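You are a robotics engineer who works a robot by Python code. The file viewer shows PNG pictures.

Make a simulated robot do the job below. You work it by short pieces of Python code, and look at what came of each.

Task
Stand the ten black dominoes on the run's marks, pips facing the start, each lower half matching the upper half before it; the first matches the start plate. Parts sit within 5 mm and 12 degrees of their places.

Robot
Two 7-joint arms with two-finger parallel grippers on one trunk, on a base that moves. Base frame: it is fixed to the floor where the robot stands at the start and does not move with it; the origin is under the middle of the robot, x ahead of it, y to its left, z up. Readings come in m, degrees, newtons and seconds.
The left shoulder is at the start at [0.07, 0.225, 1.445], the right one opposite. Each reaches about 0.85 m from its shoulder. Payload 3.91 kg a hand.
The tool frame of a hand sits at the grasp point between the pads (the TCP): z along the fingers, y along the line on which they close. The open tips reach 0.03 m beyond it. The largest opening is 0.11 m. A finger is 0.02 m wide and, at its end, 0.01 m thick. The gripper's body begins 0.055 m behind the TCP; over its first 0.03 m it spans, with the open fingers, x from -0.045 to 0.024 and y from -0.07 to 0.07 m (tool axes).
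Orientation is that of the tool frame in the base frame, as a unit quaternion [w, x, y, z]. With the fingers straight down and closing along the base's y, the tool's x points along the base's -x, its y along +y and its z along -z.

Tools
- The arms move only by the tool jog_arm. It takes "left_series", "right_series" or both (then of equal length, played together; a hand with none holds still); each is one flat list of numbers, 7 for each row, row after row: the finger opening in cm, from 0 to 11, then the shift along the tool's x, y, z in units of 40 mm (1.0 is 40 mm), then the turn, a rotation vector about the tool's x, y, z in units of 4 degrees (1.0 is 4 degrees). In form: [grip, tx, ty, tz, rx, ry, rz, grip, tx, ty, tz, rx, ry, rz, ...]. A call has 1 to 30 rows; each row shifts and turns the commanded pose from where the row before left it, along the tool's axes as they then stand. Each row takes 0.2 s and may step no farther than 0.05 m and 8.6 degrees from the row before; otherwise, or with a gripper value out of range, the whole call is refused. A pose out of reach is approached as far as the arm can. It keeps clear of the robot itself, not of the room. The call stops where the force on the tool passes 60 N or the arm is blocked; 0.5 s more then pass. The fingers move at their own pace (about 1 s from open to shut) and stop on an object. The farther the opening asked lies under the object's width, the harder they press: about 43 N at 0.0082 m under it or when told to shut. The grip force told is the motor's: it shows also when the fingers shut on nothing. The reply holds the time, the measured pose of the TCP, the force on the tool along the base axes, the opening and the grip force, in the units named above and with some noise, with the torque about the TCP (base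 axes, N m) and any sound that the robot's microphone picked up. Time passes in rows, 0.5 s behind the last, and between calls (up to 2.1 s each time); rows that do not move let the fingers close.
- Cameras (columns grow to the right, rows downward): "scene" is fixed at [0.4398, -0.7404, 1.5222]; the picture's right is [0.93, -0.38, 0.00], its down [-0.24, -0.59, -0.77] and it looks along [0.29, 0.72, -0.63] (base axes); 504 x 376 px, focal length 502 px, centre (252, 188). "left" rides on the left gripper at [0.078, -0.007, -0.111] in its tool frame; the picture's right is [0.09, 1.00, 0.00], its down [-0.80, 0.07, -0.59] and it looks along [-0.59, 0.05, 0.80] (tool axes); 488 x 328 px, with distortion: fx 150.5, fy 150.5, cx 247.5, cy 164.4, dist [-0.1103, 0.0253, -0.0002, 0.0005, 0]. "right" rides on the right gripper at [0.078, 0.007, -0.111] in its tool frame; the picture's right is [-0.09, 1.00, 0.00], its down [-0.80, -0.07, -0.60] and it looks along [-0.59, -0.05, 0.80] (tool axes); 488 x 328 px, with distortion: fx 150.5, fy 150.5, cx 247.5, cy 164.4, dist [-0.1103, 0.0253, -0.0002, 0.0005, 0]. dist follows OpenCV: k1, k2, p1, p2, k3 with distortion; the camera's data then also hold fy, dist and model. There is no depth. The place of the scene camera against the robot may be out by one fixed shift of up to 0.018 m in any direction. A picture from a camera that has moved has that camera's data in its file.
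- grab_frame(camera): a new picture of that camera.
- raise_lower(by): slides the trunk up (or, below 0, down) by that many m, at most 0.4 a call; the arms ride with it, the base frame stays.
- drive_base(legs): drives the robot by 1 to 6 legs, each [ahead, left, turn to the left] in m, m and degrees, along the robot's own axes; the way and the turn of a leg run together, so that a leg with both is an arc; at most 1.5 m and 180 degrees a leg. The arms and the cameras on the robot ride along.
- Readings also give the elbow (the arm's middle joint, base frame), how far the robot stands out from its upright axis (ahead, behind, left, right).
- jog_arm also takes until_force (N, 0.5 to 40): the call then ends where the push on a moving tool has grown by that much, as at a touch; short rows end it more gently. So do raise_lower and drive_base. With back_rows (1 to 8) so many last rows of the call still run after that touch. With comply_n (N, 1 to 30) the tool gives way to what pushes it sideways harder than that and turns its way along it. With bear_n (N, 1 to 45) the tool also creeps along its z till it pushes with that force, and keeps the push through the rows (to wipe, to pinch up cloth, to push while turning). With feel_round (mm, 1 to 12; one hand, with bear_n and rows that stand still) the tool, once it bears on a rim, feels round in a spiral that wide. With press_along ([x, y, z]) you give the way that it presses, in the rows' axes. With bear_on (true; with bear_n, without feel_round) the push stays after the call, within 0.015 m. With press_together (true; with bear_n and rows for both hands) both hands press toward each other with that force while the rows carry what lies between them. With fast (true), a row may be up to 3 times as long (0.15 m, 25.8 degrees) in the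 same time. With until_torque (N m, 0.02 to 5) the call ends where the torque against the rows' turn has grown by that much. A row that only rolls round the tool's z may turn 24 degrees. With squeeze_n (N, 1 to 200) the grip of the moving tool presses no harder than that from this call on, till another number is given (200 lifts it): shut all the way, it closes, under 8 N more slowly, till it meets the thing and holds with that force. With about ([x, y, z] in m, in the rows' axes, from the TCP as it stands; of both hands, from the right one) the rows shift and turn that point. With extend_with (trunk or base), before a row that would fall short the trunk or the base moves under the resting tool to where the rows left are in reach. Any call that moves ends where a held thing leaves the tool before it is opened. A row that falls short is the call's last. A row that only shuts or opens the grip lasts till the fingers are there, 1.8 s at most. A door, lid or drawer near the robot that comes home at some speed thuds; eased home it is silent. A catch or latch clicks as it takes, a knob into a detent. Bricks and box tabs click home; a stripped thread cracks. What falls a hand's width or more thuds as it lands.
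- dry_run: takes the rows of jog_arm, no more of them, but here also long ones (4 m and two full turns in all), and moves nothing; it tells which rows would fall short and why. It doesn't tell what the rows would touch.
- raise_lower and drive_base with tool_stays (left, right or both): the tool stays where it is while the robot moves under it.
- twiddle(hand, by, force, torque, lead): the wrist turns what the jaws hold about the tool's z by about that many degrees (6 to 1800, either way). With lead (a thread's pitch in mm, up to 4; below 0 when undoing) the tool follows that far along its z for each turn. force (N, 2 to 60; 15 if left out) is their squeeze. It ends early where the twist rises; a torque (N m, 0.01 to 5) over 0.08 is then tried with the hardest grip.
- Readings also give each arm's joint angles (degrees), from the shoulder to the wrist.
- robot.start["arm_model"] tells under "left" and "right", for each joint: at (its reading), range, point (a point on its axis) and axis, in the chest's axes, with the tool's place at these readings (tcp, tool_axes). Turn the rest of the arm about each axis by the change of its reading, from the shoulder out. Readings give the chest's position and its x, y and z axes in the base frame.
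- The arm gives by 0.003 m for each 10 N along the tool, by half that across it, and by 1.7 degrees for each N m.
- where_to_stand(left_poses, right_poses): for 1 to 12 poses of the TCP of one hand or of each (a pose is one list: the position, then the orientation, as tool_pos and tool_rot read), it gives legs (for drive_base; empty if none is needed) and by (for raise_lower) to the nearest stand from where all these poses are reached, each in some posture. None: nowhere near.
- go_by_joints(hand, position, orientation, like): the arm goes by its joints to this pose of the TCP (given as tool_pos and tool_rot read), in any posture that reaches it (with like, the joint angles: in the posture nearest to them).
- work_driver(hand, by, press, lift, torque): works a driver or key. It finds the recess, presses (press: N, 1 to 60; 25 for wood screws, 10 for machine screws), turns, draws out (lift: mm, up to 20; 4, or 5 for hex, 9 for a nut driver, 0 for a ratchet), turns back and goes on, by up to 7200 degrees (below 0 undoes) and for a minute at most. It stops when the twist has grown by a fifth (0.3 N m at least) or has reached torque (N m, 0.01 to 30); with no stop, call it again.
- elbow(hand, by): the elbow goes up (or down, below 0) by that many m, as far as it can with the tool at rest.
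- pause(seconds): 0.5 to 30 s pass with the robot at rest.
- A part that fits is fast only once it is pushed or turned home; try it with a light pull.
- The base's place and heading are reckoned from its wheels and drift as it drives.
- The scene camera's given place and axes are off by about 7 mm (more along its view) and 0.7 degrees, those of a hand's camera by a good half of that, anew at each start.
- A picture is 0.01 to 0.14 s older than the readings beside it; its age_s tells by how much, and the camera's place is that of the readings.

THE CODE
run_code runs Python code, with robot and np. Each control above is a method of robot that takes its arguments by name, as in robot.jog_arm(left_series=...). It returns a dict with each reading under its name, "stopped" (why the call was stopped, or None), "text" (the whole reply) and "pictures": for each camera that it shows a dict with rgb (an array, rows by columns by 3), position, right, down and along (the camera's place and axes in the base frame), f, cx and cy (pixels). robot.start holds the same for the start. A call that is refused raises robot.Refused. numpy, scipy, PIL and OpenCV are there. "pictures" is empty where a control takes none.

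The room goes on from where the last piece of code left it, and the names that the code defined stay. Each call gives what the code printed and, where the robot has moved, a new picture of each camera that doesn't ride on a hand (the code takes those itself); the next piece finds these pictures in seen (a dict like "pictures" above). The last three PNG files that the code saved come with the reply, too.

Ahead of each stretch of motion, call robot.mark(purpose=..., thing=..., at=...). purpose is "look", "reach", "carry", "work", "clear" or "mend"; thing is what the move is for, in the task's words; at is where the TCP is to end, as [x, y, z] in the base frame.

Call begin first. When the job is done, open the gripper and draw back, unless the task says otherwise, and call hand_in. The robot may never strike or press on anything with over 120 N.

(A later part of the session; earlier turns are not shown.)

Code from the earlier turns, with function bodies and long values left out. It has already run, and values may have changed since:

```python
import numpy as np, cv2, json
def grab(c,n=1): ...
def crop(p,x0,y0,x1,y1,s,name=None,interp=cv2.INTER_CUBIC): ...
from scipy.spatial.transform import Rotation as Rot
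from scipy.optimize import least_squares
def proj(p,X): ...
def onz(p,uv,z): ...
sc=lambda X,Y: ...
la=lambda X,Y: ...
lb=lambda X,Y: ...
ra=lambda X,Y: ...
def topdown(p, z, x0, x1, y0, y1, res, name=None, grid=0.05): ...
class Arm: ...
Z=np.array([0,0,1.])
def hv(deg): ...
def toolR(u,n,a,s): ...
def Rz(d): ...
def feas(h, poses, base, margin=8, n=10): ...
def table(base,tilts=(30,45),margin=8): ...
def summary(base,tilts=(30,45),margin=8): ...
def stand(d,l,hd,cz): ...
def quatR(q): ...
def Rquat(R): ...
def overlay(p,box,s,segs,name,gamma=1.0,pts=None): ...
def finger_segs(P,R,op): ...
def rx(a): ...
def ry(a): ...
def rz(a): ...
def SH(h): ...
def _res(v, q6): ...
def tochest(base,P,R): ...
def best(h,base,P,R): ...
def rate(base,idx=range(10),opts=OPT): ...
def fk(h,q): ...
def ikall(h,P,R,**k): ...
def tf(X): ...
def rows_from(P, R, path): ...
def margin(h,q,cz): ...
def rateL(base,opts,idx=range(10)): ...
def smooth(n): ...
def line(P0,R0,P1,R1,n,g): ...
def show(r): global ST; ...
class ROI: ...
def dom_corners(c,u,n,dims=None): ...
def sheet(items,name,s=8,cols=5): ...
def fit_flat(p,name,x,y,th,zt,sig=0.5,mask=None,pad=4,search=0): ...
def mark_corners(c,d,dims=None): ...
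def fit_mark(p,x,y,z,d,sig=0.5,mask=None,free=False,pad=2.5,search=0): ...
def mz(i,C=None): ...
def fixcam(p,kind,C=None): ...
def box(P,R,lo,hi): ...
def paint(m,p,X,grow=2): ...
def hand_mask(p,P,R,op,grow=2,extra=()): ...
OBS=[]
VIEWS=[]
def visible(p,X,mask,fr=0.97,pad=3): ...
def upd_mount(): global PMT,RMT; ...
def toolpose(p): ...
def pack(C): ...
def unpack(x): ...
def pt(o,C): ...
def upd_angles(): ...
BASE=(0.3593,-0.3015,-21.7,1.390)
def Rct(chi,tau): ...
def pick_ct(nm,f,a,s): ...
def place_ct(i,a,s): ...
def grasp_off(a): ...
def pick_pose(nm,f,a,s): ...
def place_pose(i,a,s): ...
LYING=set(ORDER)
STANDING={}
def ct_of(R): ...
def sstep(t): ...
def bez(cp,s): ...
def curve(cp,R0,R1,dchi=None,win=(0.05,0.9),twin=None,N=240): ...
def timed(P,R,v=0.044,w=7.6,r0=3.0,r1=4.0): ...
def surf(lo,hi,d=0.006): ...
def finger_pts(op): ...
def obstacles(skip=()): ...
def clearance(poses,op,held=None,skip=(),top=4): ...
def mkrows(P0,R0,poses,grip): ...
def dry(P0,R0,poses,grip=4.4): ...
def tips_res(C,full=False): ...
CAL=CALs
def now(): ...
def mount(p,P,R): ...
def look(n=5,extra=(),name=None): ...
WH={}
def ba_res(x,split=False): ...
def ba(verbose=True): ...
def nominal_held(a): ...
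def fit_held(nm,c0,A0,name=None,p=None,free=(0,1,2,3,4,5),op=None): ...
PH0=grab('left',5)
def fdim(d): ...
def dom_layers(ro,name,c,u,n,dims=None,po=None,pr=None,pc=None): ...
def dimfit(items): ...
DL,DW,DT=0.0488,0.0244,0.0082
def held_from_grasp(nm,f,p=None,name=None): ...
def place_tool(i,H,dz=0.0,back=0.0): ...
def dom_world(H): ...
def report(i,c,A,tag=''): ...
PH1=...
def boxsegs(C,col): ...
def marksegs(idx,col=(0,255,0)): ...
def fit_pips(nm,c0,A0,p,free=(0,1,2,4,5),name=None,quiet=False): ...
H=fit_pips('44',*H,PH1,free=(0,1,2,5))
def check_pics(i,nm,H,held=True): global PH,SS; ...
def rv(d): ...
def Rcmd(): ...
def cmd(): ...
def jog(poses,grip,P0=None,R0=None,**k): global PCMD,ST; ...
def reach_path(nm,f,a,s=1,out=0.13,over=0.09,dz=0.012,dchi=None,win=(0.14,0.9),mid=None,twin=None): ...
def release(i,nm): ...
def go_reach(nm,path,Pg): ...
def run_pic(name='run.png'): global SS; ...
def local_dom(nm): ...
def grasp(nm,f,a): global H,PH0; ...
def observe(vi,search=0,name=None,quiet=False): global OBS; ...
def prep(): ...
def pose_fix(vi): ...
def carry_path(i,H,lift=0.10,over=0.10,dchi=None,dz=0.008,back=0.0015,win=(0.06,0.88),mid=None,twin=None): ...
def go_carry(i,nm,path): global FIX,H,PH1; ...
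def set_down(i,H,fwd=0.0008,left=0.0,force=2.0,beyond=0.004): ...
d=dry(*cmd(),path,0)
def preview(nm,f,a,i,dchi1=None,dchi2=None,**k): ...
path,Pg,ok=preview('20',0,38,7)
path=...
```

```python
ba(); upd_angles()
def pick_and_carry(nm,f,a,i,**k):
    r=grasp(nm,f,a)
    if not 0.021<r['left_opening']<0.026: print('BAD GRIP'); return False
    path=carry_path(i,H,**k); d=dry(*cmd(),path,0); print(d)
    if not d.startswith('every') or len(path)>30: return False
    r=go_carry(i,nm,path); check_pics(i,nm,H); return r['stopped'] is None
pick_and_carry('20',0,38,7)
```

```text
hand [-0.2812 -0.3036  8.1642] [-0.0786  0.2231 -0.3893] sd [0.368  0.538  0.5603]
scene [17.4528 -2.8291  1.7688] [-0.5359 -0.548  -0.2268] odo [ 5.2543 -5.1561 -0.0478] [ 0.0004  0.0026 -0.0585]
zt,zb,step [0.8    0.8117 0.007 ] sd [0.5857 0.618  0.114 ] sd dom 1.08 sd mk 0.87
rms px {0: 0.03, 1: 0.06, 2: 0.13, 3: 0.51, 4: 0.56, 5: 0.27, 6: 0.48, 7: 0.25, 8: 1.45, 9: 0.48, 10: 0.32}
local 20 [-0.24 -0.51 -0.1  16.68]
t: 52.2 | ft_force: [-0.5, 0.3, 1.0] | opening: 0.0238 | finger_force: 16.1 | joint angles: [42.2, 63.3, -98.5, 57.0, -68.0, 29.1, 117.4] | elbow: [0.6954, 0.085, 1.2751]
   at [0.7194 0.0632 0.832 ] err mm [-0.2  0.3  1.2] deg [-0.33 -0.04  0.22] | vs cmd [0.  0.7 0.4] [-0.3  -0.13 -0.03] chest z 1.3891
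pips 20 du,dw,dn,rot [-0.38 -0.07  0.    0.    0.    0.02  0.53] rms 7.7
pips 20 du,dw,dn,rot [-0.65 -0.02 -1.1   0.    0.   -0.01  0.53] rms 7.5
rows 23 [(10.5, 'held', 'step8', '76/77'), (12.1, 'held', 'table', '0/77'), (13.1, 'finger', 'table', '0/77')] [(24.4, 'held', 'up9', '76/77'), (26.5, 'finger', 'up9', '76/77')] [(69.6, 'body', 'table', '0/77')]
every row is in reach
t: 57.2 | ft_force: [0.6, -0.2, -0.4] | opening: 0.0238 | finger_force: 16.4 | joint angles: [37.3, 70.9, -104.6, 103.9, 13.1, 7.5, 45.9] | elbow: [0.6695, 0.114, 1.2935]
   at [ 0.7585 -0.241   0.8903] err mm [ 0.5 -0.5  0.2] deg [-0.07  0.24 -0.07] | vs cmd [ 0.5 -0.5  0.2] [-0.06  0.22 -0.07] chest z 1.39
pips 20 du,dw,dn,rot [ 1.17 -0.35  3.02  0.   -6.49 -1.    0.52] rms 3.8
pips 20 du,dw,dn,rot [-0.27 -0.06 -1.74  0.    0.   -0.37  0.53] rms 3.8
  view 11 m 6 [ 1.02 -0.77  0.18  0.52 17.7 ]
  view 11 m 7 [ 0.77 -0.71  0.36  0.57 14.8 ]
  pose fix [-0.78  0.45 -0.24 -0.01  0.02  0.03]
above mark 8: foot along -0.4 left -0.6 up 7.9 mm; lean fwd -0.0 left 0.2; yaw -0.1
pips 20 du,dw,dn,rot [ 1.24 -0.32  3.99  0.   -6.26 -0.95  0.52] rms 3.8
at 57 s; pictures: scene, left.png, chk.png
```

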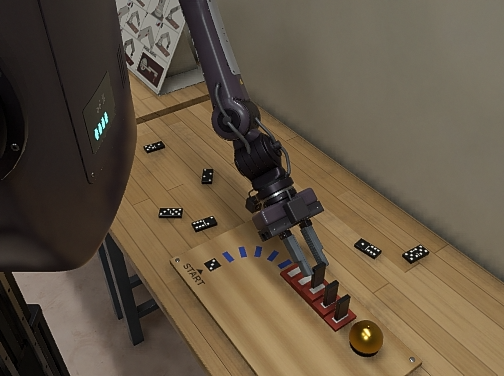

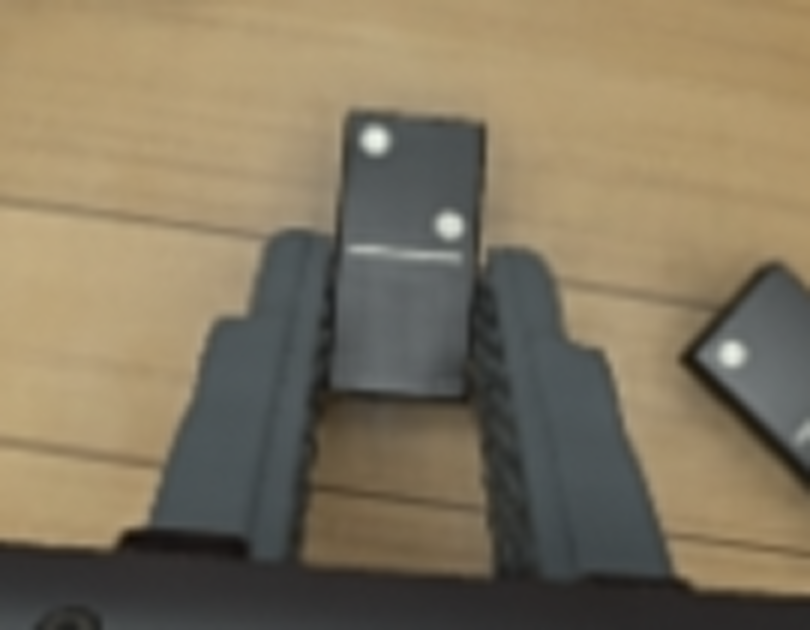

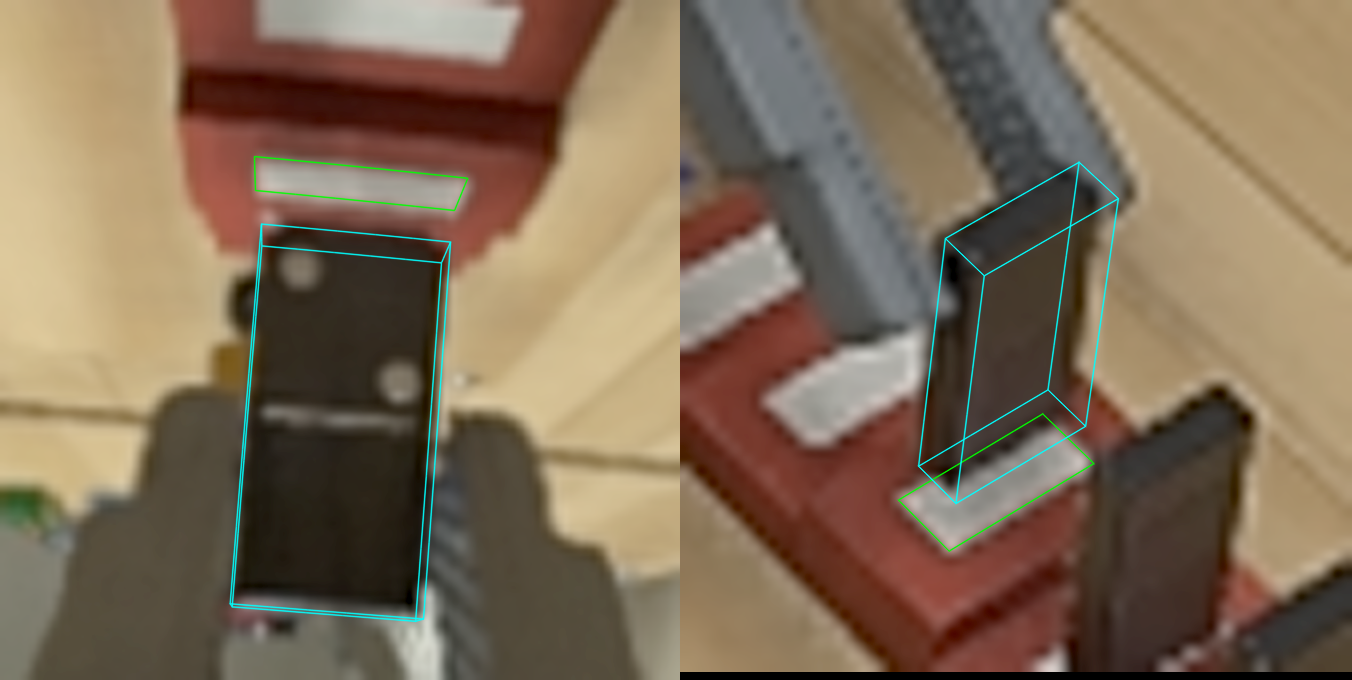

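```python
set_down(7,H,fwd=0.001); check_pics(7,'20',H)
STANDING[7]='20'
path,Pg,ok=preview('22',0,45,6)
```

```text
t: 59.3 | ft_force: [-0.9, -0.5, -0.8] | opening: 0.0238 | finger_force: 16.1 | joint angles: [36.5, 69.4, -104.6, 102.5, 14.0, 7.1, 45.4] | elbow: [0.6701, 0.1112, 1.2885] | stopped in row 8 (left hand): the force on the tool changed by as much as was asked; the commanded pose now lies on the row's line, as far along as the tool got
   at [ 0.7575 -0.2414  0.8824] err mm [-1.6  0.9  3.6] deg [ 0.19 -0.35  0.14] | vs cmd [-1.3  0.6  0. ] [ 0.11 -0.12  0.05] chest z 1.3899
down (reading): mark 8: foot along 0.3 left -0.3 up 0.1 mm; lean fwd 0.1 left -0.4; yaw 0.1
pips 20 du,dw,dn,rot [ 1.43 -0.34  4.58  0.   -7.34 -0.94  0.53] rms 4.2
rows 21 [(10.6, 'finger', 'up8', '0/80'), (13.1, 'finger', '22', '79/80'), (15.6, 'finger', 'table', '79/80'), (23.2, 'finger', 'step8', '0/80'), (25.5, 'finger', 'up9', '0/80')]
22 45 reach: every row is in reach 
   with carry: every row is in reach
at 59 s; pictures: scene, chk.png
```

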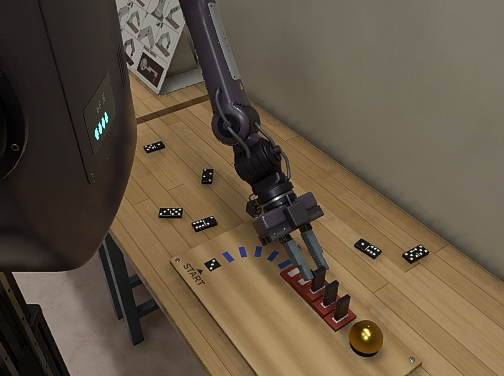

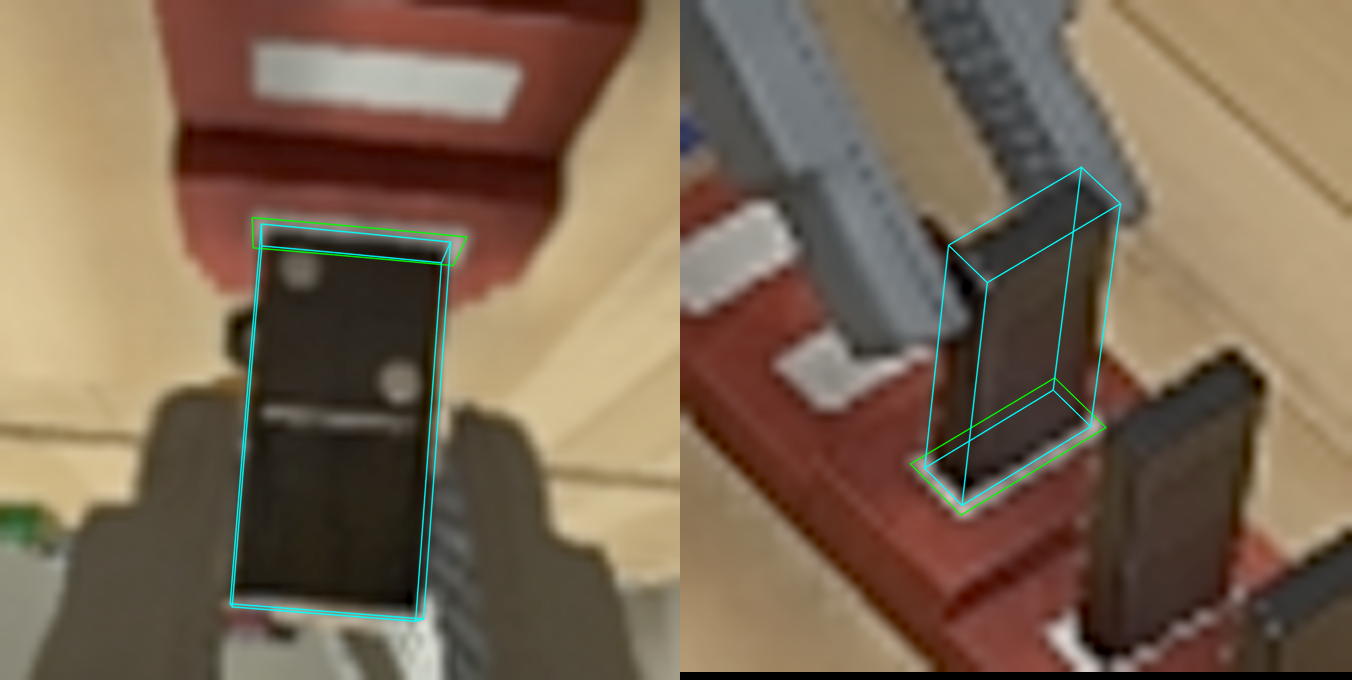

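```python
def all_up():
    # every placed domino must still show dark at its top face in the scene picture (unless the arm hides it)
    s=fixcam(grab('scene',3),'scene'); out=[]
    for i in sorted(STANDING):
        x,y,d=CAL['mk'][i]; u,v=proj(s,[x,y,mz(i)+DL])[0]; out.append(int(s['rgb'][int(v),int(u)].mean()))
    print('tops',out); return max(out)<75
release(7,'20'); path=reach_path('22',0,45); r=go_reach('22',path,Pg); run_pic()
if r['stopped'] is None and 'sound' not in r['text'] and all_up(): pick_and_carry('22',0,45,6)
```

```text
t: 60.0 | ft_force: [-0.2, 0.3, 0.5] | mean force: [0.3, 0.11, 0.11] | opening: 0.0437 | finger_force: 0.1 | joint angles: [36.5, 69.5, -104.6, 102.5, 13.9, 7.2, 45.5] | elbow: [0.6701, 0.1112, 1.2885]
   at [ 0.7582 -0.2423  0.8824] err mm [ 0.7 -0.9  0. ] deg [-0.08  0.06 -0.04] | vs cmd [-0.2 -0.5  0. ] [ 0.02 -0.05 -0.01] chest z 1.39
rows 21 [(10.6, 'finger', 'up8', '0/80'), (13.1, 'finger', '22', '79/80'), (15.6, 'finger', 'table', '79/80'), (23.2, 'finger', 'step8', '0/80'), (25.4, 'finger', 'up9', '0/80')]
t: 64.6 | ft_force: [0.7, -0.1, -0.9] | opening: 0.0437 | finger_force: 0.0 | joint angles: [32.3, 70.6, -107.1, 99.5, -43.9, -67.5, 34.3] | elbow: [0.6618, 0.1197, 1.2907]
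   at [0.6829 0.1089 0.8417] err mm [1.8 1.  0.4] deg [ 0.07 -0.07  0.31] | vs cmd [1.8 1.  0.4] [ 0.06 -0.07  0.31] chest z 1.3929
  view 12 51 [-1.03  0.94  0.21  0.58  9.92]
  view 12 11 [-1.95  0.28  0.08  0.62 10.38]
  view 12 22 [ 0.34  0.01  0.15  0.52 14.95]
tops [24, 20, 26]
local 22 [ 0.34  0.01  0.15 14.95]
t: 67.3 | ft_force: [0.7, -0.2, 0.2] | opening: 0.0235 | finger_force: 15.9 | joint angles: [31.7, 68.5, -107.9, 97.2, -41.8, -67.1, 33.1] | elbow: [0.6634, 0.1143, 1.2795]
   at [0.6799 0.1057 0.829 ] err mm [-1.6 -2.2 -0.3] deg [-0.08  0.16 -0.49] | vs cmd [-0.4 -1.5  0. ] [-0.01  0.09 -0.17] chest z 1.3928
pips 22 du,dw,dn,rot [-1.73  0.09  0.    0.    0.    0.12  0.46] rms 9.0
pips 22 du,dw,dn,rot [-1.19 -0.01  1.5   0.    0.    0.05  0.45] rms 8.8
rows 19 [(10.5, 'held', 'step7', '76/77'), (10.7, 'held', 'table', '0/77'), (11.8, 'finger', 'table', '0/77')] [(24.1, 'held', 'up8', '76/77'), (25.1, 'finger', 'up8', '76/77')] [(51.1, 'body', '35', '0/77')]
every row is in reach
t: 71.5 | ft_force: [0.8, 0.1, 0.2] | opening: 0.0235 | finger_force: 16.1 | joint angles: [36.6, 75.0, -102.3, 107.5, 6.2, 2.8, 44.7] | elbow: [0.6578, 0.1282, 1.3102]
   at [ 0.7508 -0.2132  0.8899] err mm [-0.3 -0.3  1.9] deg [ 0.12 -0.04 -0.11] | vs cmd [-0.3 -0.3  1.9] [ 0.12 -0.03 -0.12] chest z 1.391
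pips 22 du,dw,dn,rot [ 0.58 -0.1   1.31  0.    0.78 -0.1   0.48] rms 3.8
pips 22 du,dw,dn,rot [ 0.83 -0.13  1.87  0.    0.   -0.18  0.48] rms 3.9
  view 13 16 [ 0.26 -0.12 -0.15  0.57  9.45]
  view 13 m 5 [-0.29 -0.5   0.35  0.77  7.73]
  view 13 m 6 [ 0.5  -0.63  0.23  0.58 15.83]
  view 13 m 7 [-0.14 -1.36  0.88  0.54 11.21]
  pose fix [ 0.15 -0.05 -0.58  0.03 -0.07 -0.05]
above mark 7: foot along -2.4 left -0.4 up 9.8 mm; lean fwd 0.1 left -0.1; yaw -0.1
pips 22 du,dw,dn,rot [ 0.15 -0.02  0.53  0.    0.53 -0.1   0.48] rms 3.9
at 71 s; pictures: scene, run.png, left.png, chk.png
```

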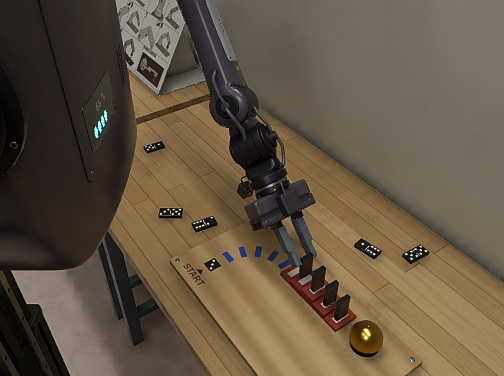

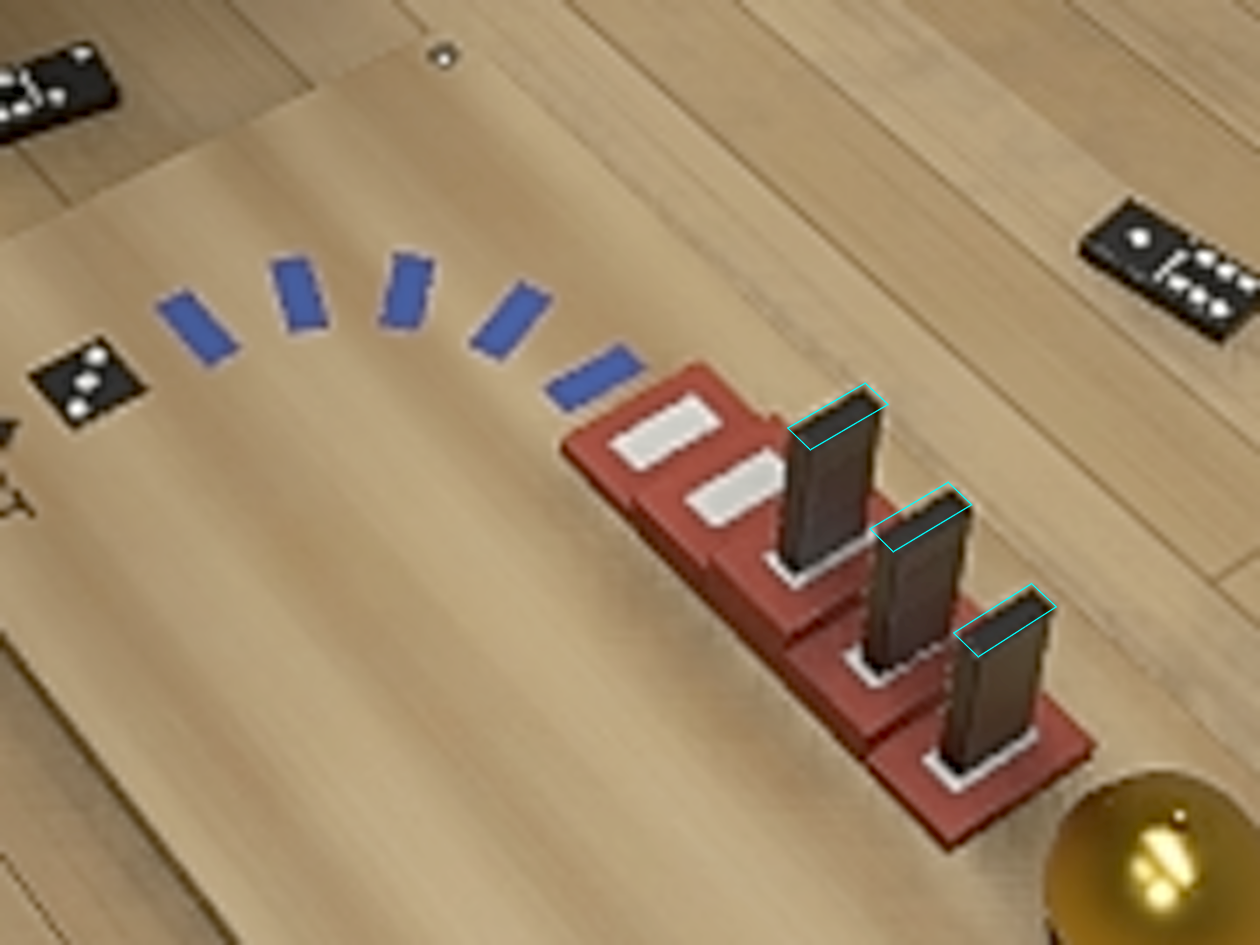

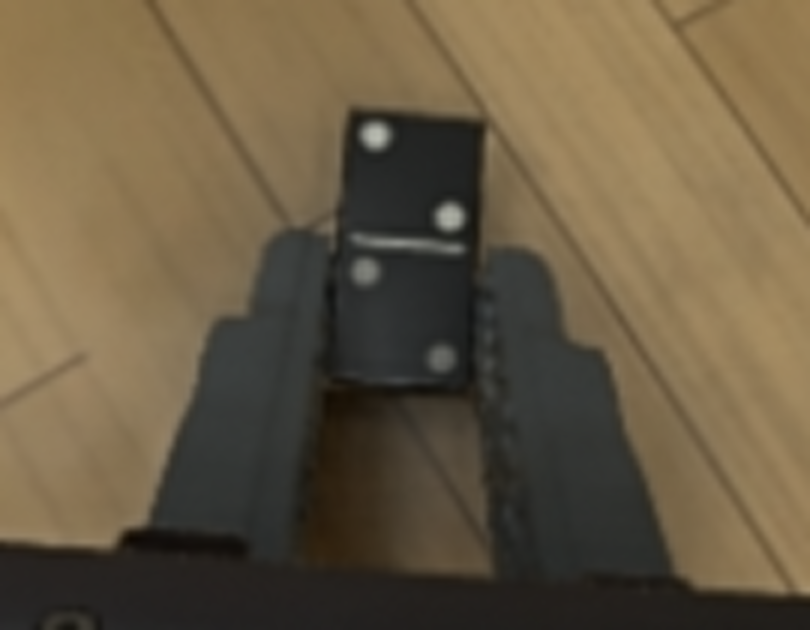

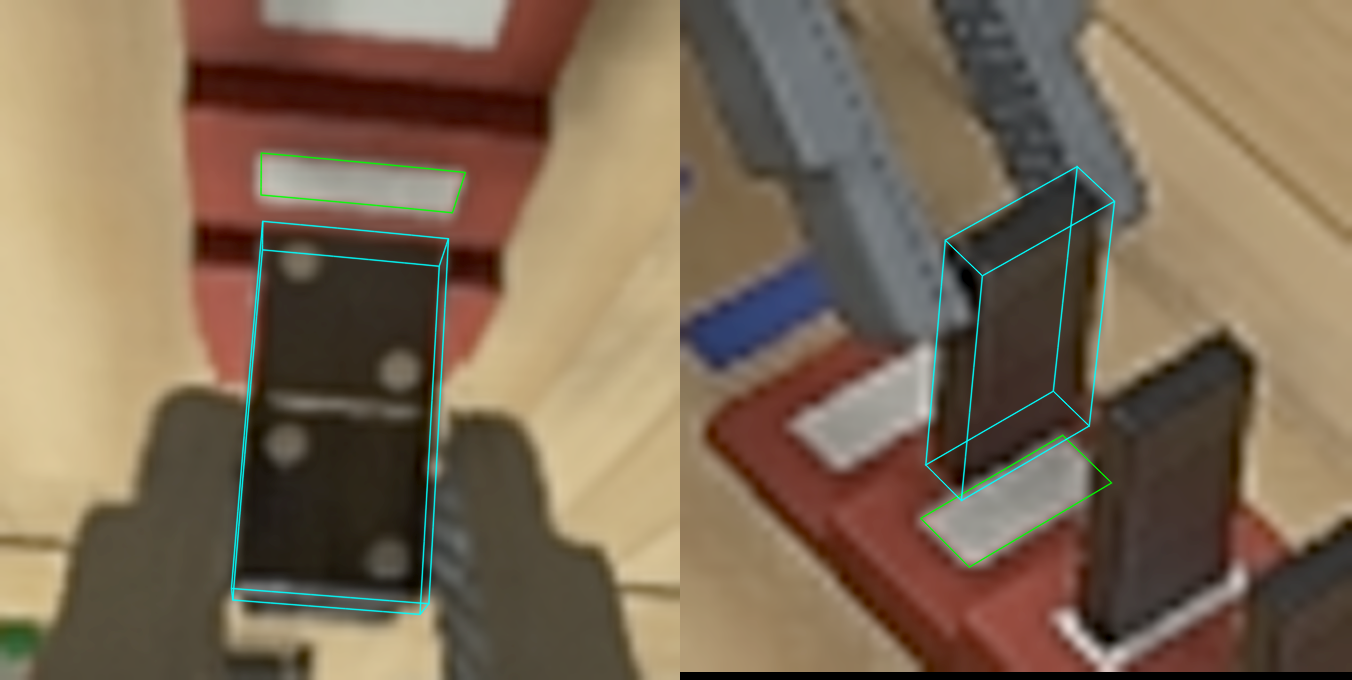

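```python
set_down(6,H,fwd=0.0006); check_pics(6,'22',H)
STANDING[6]='22'
path,Pg,ok=preview('62',0,40,5)
```

```text
t: 73.2 | ft_force: [0.4, 0.1, -0.3] | opening: 0.0235 | finger_force: 16.5 | joint angles: [35.9, 73.1, -102.2, 105.5, 6.8, 2.8, 44.8] | elbow: [0.6603, 0.1249, 1.3032] | stopped in row 6 (left hand): the force on the tool changed by as much as was asked; the commanded pose now lies on the row's line, as far along as the tool got
   at [ 0.7519 -0.2167  0.8797] err mm [ 0.1 -0.8  3.3] deg [ 0.29  0.02 -0.04] | vs cmd [-0.2 -1.   0. ] [ 0.39 -0.01 -0.13] chest z 1.391
down (reading): mark 7: foot along 1.0 left -0.2 up 0.1 mm; lean fwd 0.3 left -0.1; yaw -0.0
pips 22 du,dw,dn,rot [ 0.31 -0.05  0.89  0.   -0.1  -0.15  0.53] rms 4.3
rows 22 [(9.1, 'finger', 'board', '79/80'), (10.7, 'finger', 'up7', '2/80'), (13.1, 'finger', '62', '79/80'), (15.6, 'finger', 'table', '79/80'), (23.4, 'finger', 'up8', '0/80')]
62 40 reach: every row is in reach 
   with carry: every row is in reach
at 73 s; pictures: scene, chk.png
```

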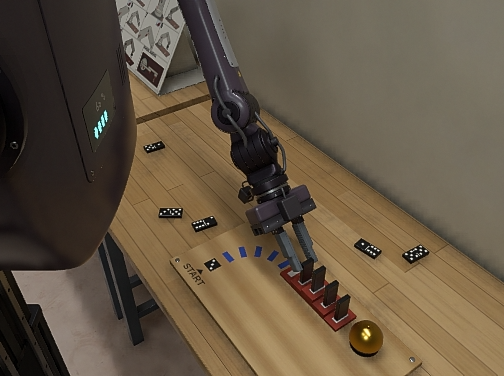

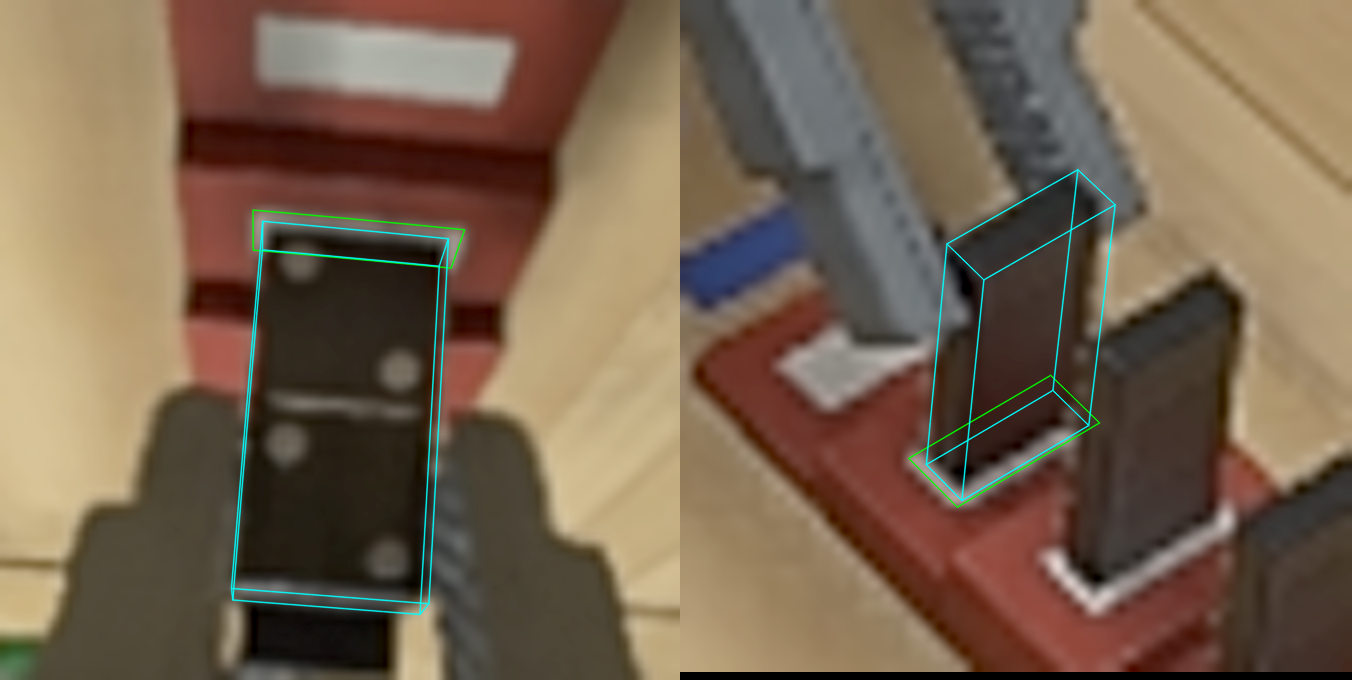

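```python
release(6,'22'); path=reach_path('62',0,40); r=go_reach('62',path,Pg); run_pic(); all_up()
print(clearance([pick_pose('62',0,40,1)],0.047,top=6))
```

```text
t: 74.0 | ft_force: [-0.1, 0.3, 0.5] | mean force: [-0.11, 0.08, -0.04] | opening: 0.0436 | finger_force: 0.0 | joint angles: [36.0, 73.2, -102.2, 105.5, 6.7, 3.0, 44.9] | elbow: [0.6649, 0.1229, 1.3053]
   at [ 0.7526 -0.2153  0.8809] err mm [0.7 1.4 1.2] deg [0. 0. 0.] | vs cmd [0.6 0.8 1.2] [ 0.33 -0.   -0.12] chest z 1.391
rows 22 [(9.1, 'finger', 'board', '79/80'), (10.5, 'finger', 'up7', '0/80'), (13.1, 'finger', '62', '79/80'), (15.6, 'finger', 'table', '79/80'), (23.5, 'finger', 'up8', '0/80')]
t: 78.8 | ft_force: [-0.3, -0.1, 0.7] | opening: 0.0436 | finger_force: 0.0 | joint angles: [38.5, 64.6, -92.8, 78.1, -68.9, 13.4, 124.4] | elbow: [0.6882, 0.0916, 1.2795]
   at [ 0.6628 -0.0105  0.8409] err mm [-0.6  1.  -1.5] deg [-0.23 -0.2  -0.02] | vs cmd [-0.6  1.  -1.5] [-0.21 -0.18 -0.03] chest z 1.3934
  view 14 35 [-0.15  0.13  0.1   0.61 10.14]
  view 14 62 [ 0.15 -0.2  -0.16  0.4  18.57]
  view 14 m 1 [ 0.3  -0.51  0.38  0.78  7.09]
  view 14 m 2 [ 0.37 -0.64 -0.2   0.74  7.44]
  view 14 m 5 [ 0.71 -0.63  0.19  0.8   9.1 ]
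  view 14 m 6 [ 0.8  -1.08 -0.07  0.53 12.34]
tops [27, 25, 20, 26]
[(1.0, 'finger', 'table', '0/1'), (3.9, 'finger', 'board', '0/1'), (11.3, 'finger', '62', '0/1'), (33.8, 'finger', '35', '0/1'), (42.7, 'body', 'board', '0/1'), (54.5, 'body', 'table', '0/1')]
at 79 s; pictures: scene, left.png, run.png
```

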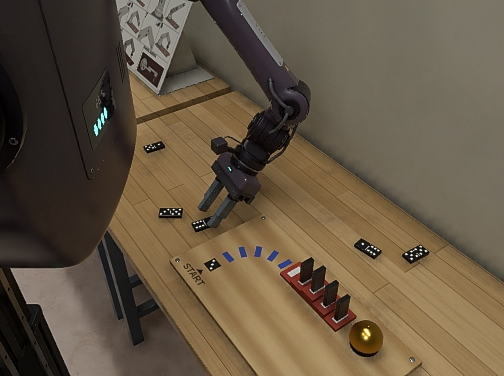

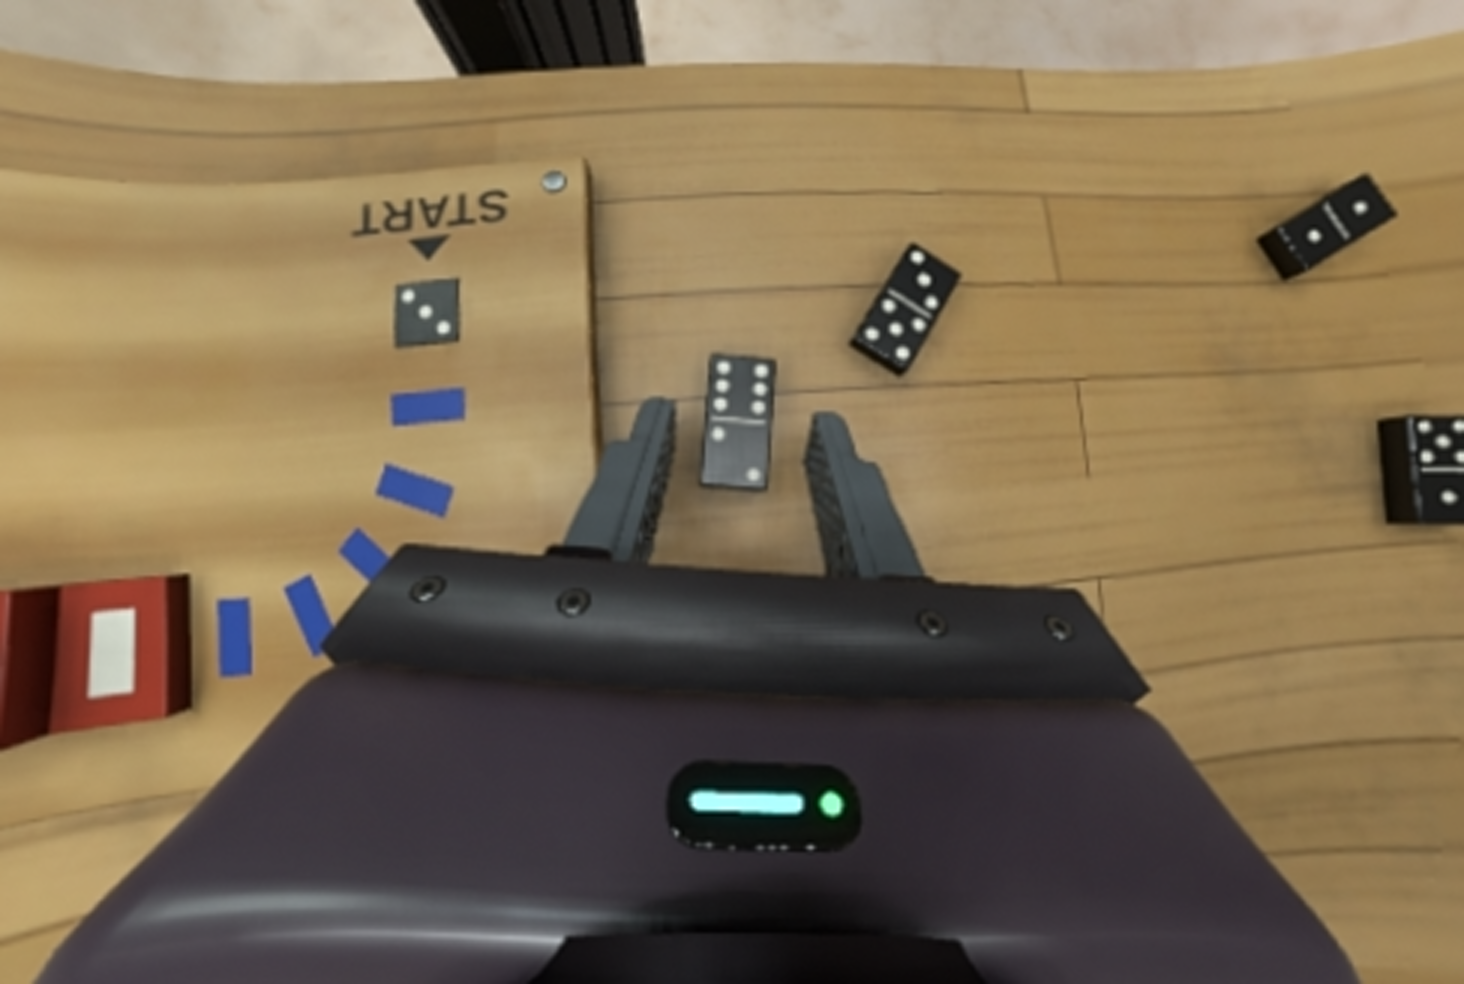

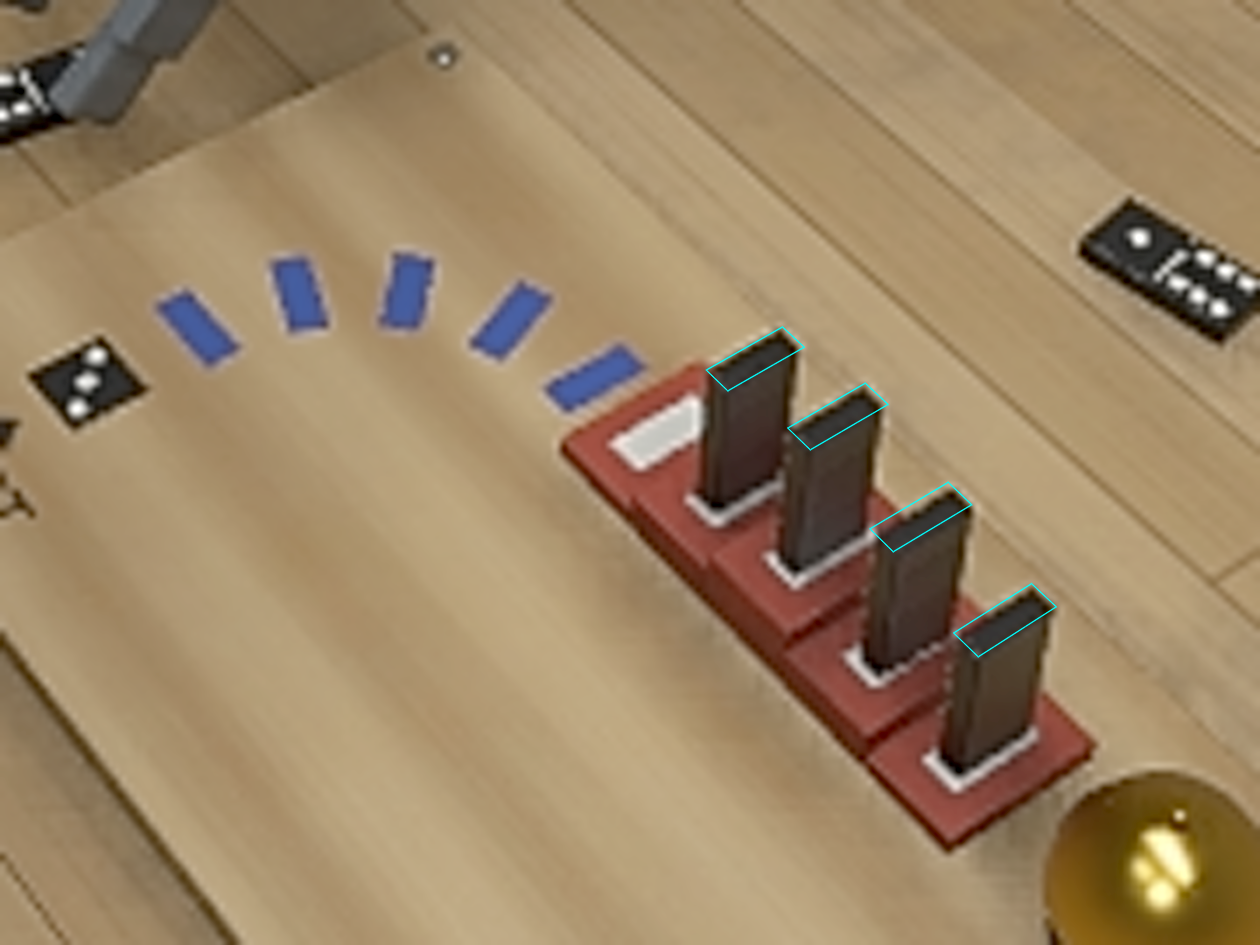

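```python
V=VIEWS[-1]; p=fixcam(V['p'],'hand'); X=onz(p,[(594/3,440/3),(590/3,370/3)],CAL['zb']); print('board edge in tool frame',(X-V['P'])@V['R'])
def grasp(nm,f,a,op=None):
    global H,PH0
    op=op or OPG
    keep=CAL['dom'][nm].copy(); CAL['dom'][nm]=local_dom(nm); P1,R1=pick_pose(nm,f,a,1); CAL['dom'][nm]=keep
    P0,R0=now(); rvv=Rot.from_matrix(R0.T@R1).as_rotvec(); path=[]
    steps=((.25,.45),(.62,.9),(.9,1),(1,1)) if op==4.4 else ((.05,.3),(.2,.7),(.45,1),(.72,1),(.92,1),(1,1))
    for s,sl in steps:
        path.append((np.array([*(P0[:2]+(P1[:2]-P0[:2])*sl),P0[2]+(P1[2]-P0[2])*s]),R0@Rot.from_rotvec(rvv*sl).as_matrix()))
    r=jog(path+[path[-1]],[op]*len(path)+[0],squeeze_n=18)
    PH0=grab('left',5); crop(PH0,180,95,315,200,6,'left.png')
    Hn=nominal_held(a); H=fit_pips(nm,*Hn,PH0,free=(0,1,5)); fit_pips(nm,*Hn,PH0,free=(0,1,2,5))
    LYING.discard(nm); return r
OPG=3.6
pick_and_carry('62',0,40,5,lift=0.12); OPG=4.4
```

```text
board edge in tool frame [[-0.0085 -0.0509  0.0311]
 [ 0.0105 -0.055   0.047 ]]
local 62 [ 0.15 -0.2  -0.16 18.57]
t: 81.3 | ft_force: [0.0, -0.1, 1.9] | opening: 0.0236 | finger_force: 14.6 | joint angles: [38.2, 62.3, -93.1, 74.9, -68.9, 13.8, 123.6] | elbow: [0.6867, 0.0846, 1.2731]
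   at [ 0.6642 -0.0127  0.8314] err mm [ 0.6 -1.   1. ] deg [-0.09  0.17  0.13] | vs cmd [ 0.3 -0.3  0.1] [-0.28 -0.01  0.12] chest z 1.3934
pips 62 du,dw,dn,rot [-1.25  0.05  0.    0.    0.   -0.5   0.38] rms 12.9
pips 62 du,dw,dn,rot [-1.52  0.09 -0.92  0.    0.   -0.51  0.38] rms 12.8
rows 22 [(10.5, 'held', 'step6', '76/77'), (13.8, 'held', 'step7', '76/77'), (14.1, 'held', 'table', '0/77')] [(24.3, 'held', 'up7', '76/77'), (25.3, 'finger', 'up7', '76/77')] [(56.5, 'body', 'board', '0/77')]
every row is in reach
t: 86.1 | ft_force: [-0.3, 0.1, 0.3] | opening: 0.0236 | finger_force: 14.0 | joint angles: [32.1, 75.4, -104.4, 101.9, 15.7, 12.9, 44.4] | elbow: [0.6521, 0.1323, 1.3102]
   at [ 0.7437 -0.1826  0.8769] err mm [-0.2 -0.1 -1.1] deg [-0.22  0.04  0.41] | vs cmd [-0.2 -0.1 -1.1] [-0.2   0.03  0.39] chest z 1.3909
pips 62 du,dw,dn,rot [ 0.3  -0.05  0.18  0.   -1.37  0.02  0.49] rms 3.8
pips 62 du,dw,dn,rot [ 0.03 -0.01 -0.56  0.    0.    0.08  0.5 ] rms 3.8
  view 15 m 4 [0.44 0.48 0.43 0.77 9.84]
  view 15 m 5 [ 0.46  0.76  0.54  0.77 10.62]
  view 15 m 6 [0.68 0.83 1.72 0.55 9.58]
  pose fix [-0.61 -0.25  0.24 -0.01  0.   -0.06]
above mark 6: foot along -0.8 left -0.8 up 7.3 mm; lean fwd -0.2 left 0.1; yaw 0.4
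pips 62 du,dw,dn,rot [ 0.25 -0.02  0.64  0.   -1.56  0.01  0.49] rms 3.8
at 86 s; pictures: scene, left.png, chk.png
```

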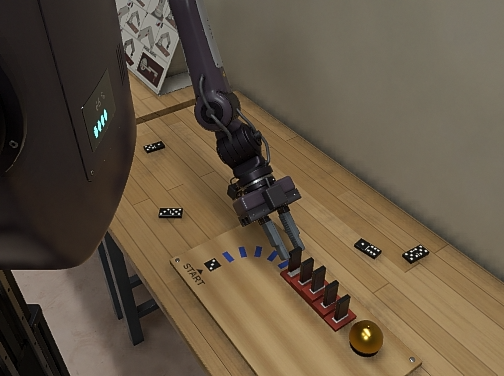

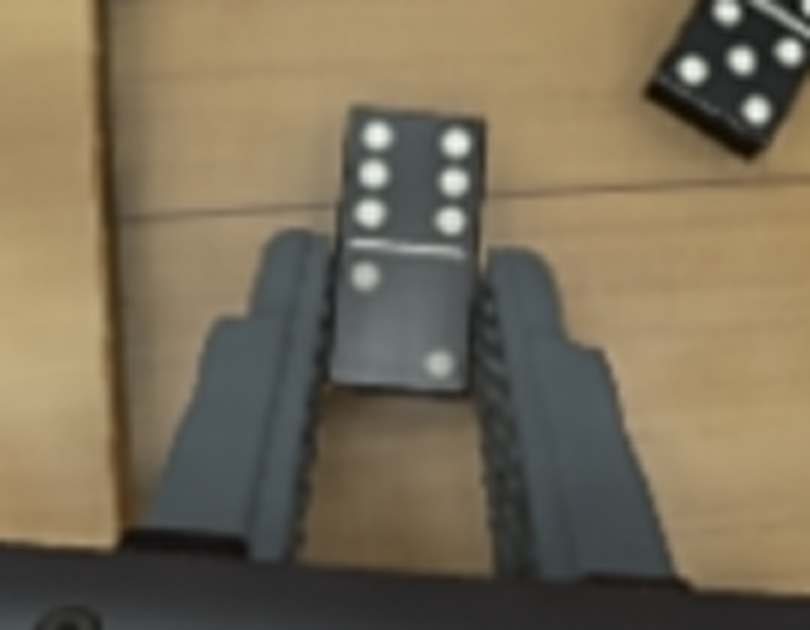

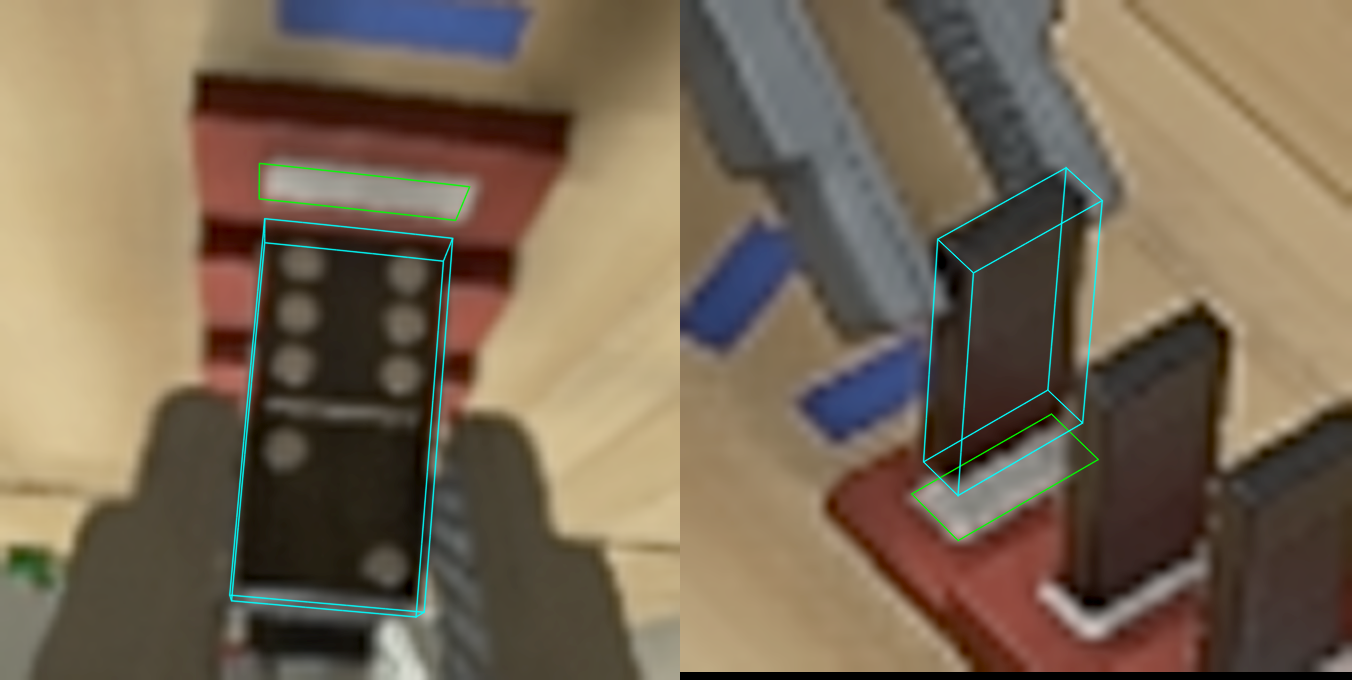

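```python
set_down(5,H,fwd=0.001); check_pics(5,'62',H)
STANDING[5]='62'
for a in (32,35,38):
    print(a,best('left',BASE,*pick_pose('16',0,a,1))[0])
    path,Pg,ok=preview('16',0,a,4,mid=np.array([0.84,-0.13,1.03]),over=0.12,win=(0.15,0.88))
```

```text
t: 88.7 | ft_force: [0.3, 0.4, 0.4] | opening: 0.0236 | finger_force: 14.2 | joint angles: [32.0, 74.0, -104.2, 100.4, 15.1, 12.8, 44.2] | elbow: [0.6569, 0.1255, 1.3051] | stopped in row 11 (left hand): the force on the tool changed by as much as was asked; the commanded pose now lies on the row's line, as far along as the tool got
   at [ 0.7449 -0.1848  0.8703] err mm [-0.1 -0.5  4.2] deg [ 0.26 -0.07 -0.14] | vs cmd [-0.2 -0.6  0. ] [ 0.06 -0.04  0.23] chest z 1.3908
down (reading): mark 6: foot along 1.1 left 0.5 up 0.3 mm; lean fwd 0.2 left -0.1; yaw -0.1
pips 62 du,dw,dn,rot [ 0.32 -0.03  0.7   0.   -2.28 -0.03  0.53] rms 3.9
32 18.564469175777774
rows 19 [(9.8, 'finger', 'up6', '2/80'), (14.3, 'finger', '16', '79/80'), (17.5, 'finger', 'table', '79/80'), (24.4, 'finger', 'step6', '0/80'), (24.6, 'finger', 'up7', '0/80')]
16 32 reach: left hand would fall short: row 17, 18, 19 (row 17: joint 3 at its end (1 is at the shoulder); short by 0.01 m and 0.0 degrees; another posture of the arm reaches the last pose; with extend_with the robot looks for a place from which the rows are in reach) 
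   with carry: left hand would fall short: row 13, 14, 15, 16 (row 13: joint 3 at its end (1 is at the shoulder); short by 0.026 m and 0.0 degrees; another posture of the arm reaches the last pose; with extend_with the robot looks for a place from which the rows are in reach)
35 11.900448526471216
rows 19 [(9.8, 'finger', 'up6', '2/80'), (14.3, 'finger', '16', '79/80'), (17.5, 'finger', 'table', '79/80'), (24.4, 'finger', 'step6', '0/80'), (24.6, 'finger', 'up7', '0/80')]
16 35 reach: left hand would fall short: row 16, 17, 18 (row 16: joint 3, 5 at its end (1 is at the shoulder); short by 0.004 m and 0.0 degrees; another posture of the arm reaches the last pose; with extend_with the robot looks for a place from which the rows are in reach) 
   with carry: left hand would fall short: row 12, 13, 14, 15, 16 (row 12: joint 3, 5 at its end (1 is at the shoulder); short by 0.006 m and 0.0 degrees; another posture of the arm reaches the last pose; with extend_with the robot looks for a place from which the rows are in reach)
38 2.3974959307087182
rows 20 [(9.8, 'finger', 'up6', '2/80'), (14.2, 'finger', '16', '79/80'), (17.5, 'finger', 'table', '79/80'), (24.4, 'finger', 'step6', '0/80'), (24.6, 'finger', 'up7', '0/80')]
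16 38 reach: left hand would fall short: row 17, 18, 19 (row 17: joint 3, 5 at its end (1 is at the shoulder); short by 0.02 m and 1.0 degrees; another posture of the arm reaches the last pose; with extend_with the robot looks for a place from which the rows are in reach) 
   with carry: left hand would fall short: row 12, 13, 14, 15, 16 (row 12: joint 3, 5 at its end (1 is at the shoulder); short by 0.021 m and 1.0 degrees; another posture of the arm reaches the last pose; with extend_with the robot looks for a place from which the rows are in reach)
at 89 s; pictures: scene, chk.png
```

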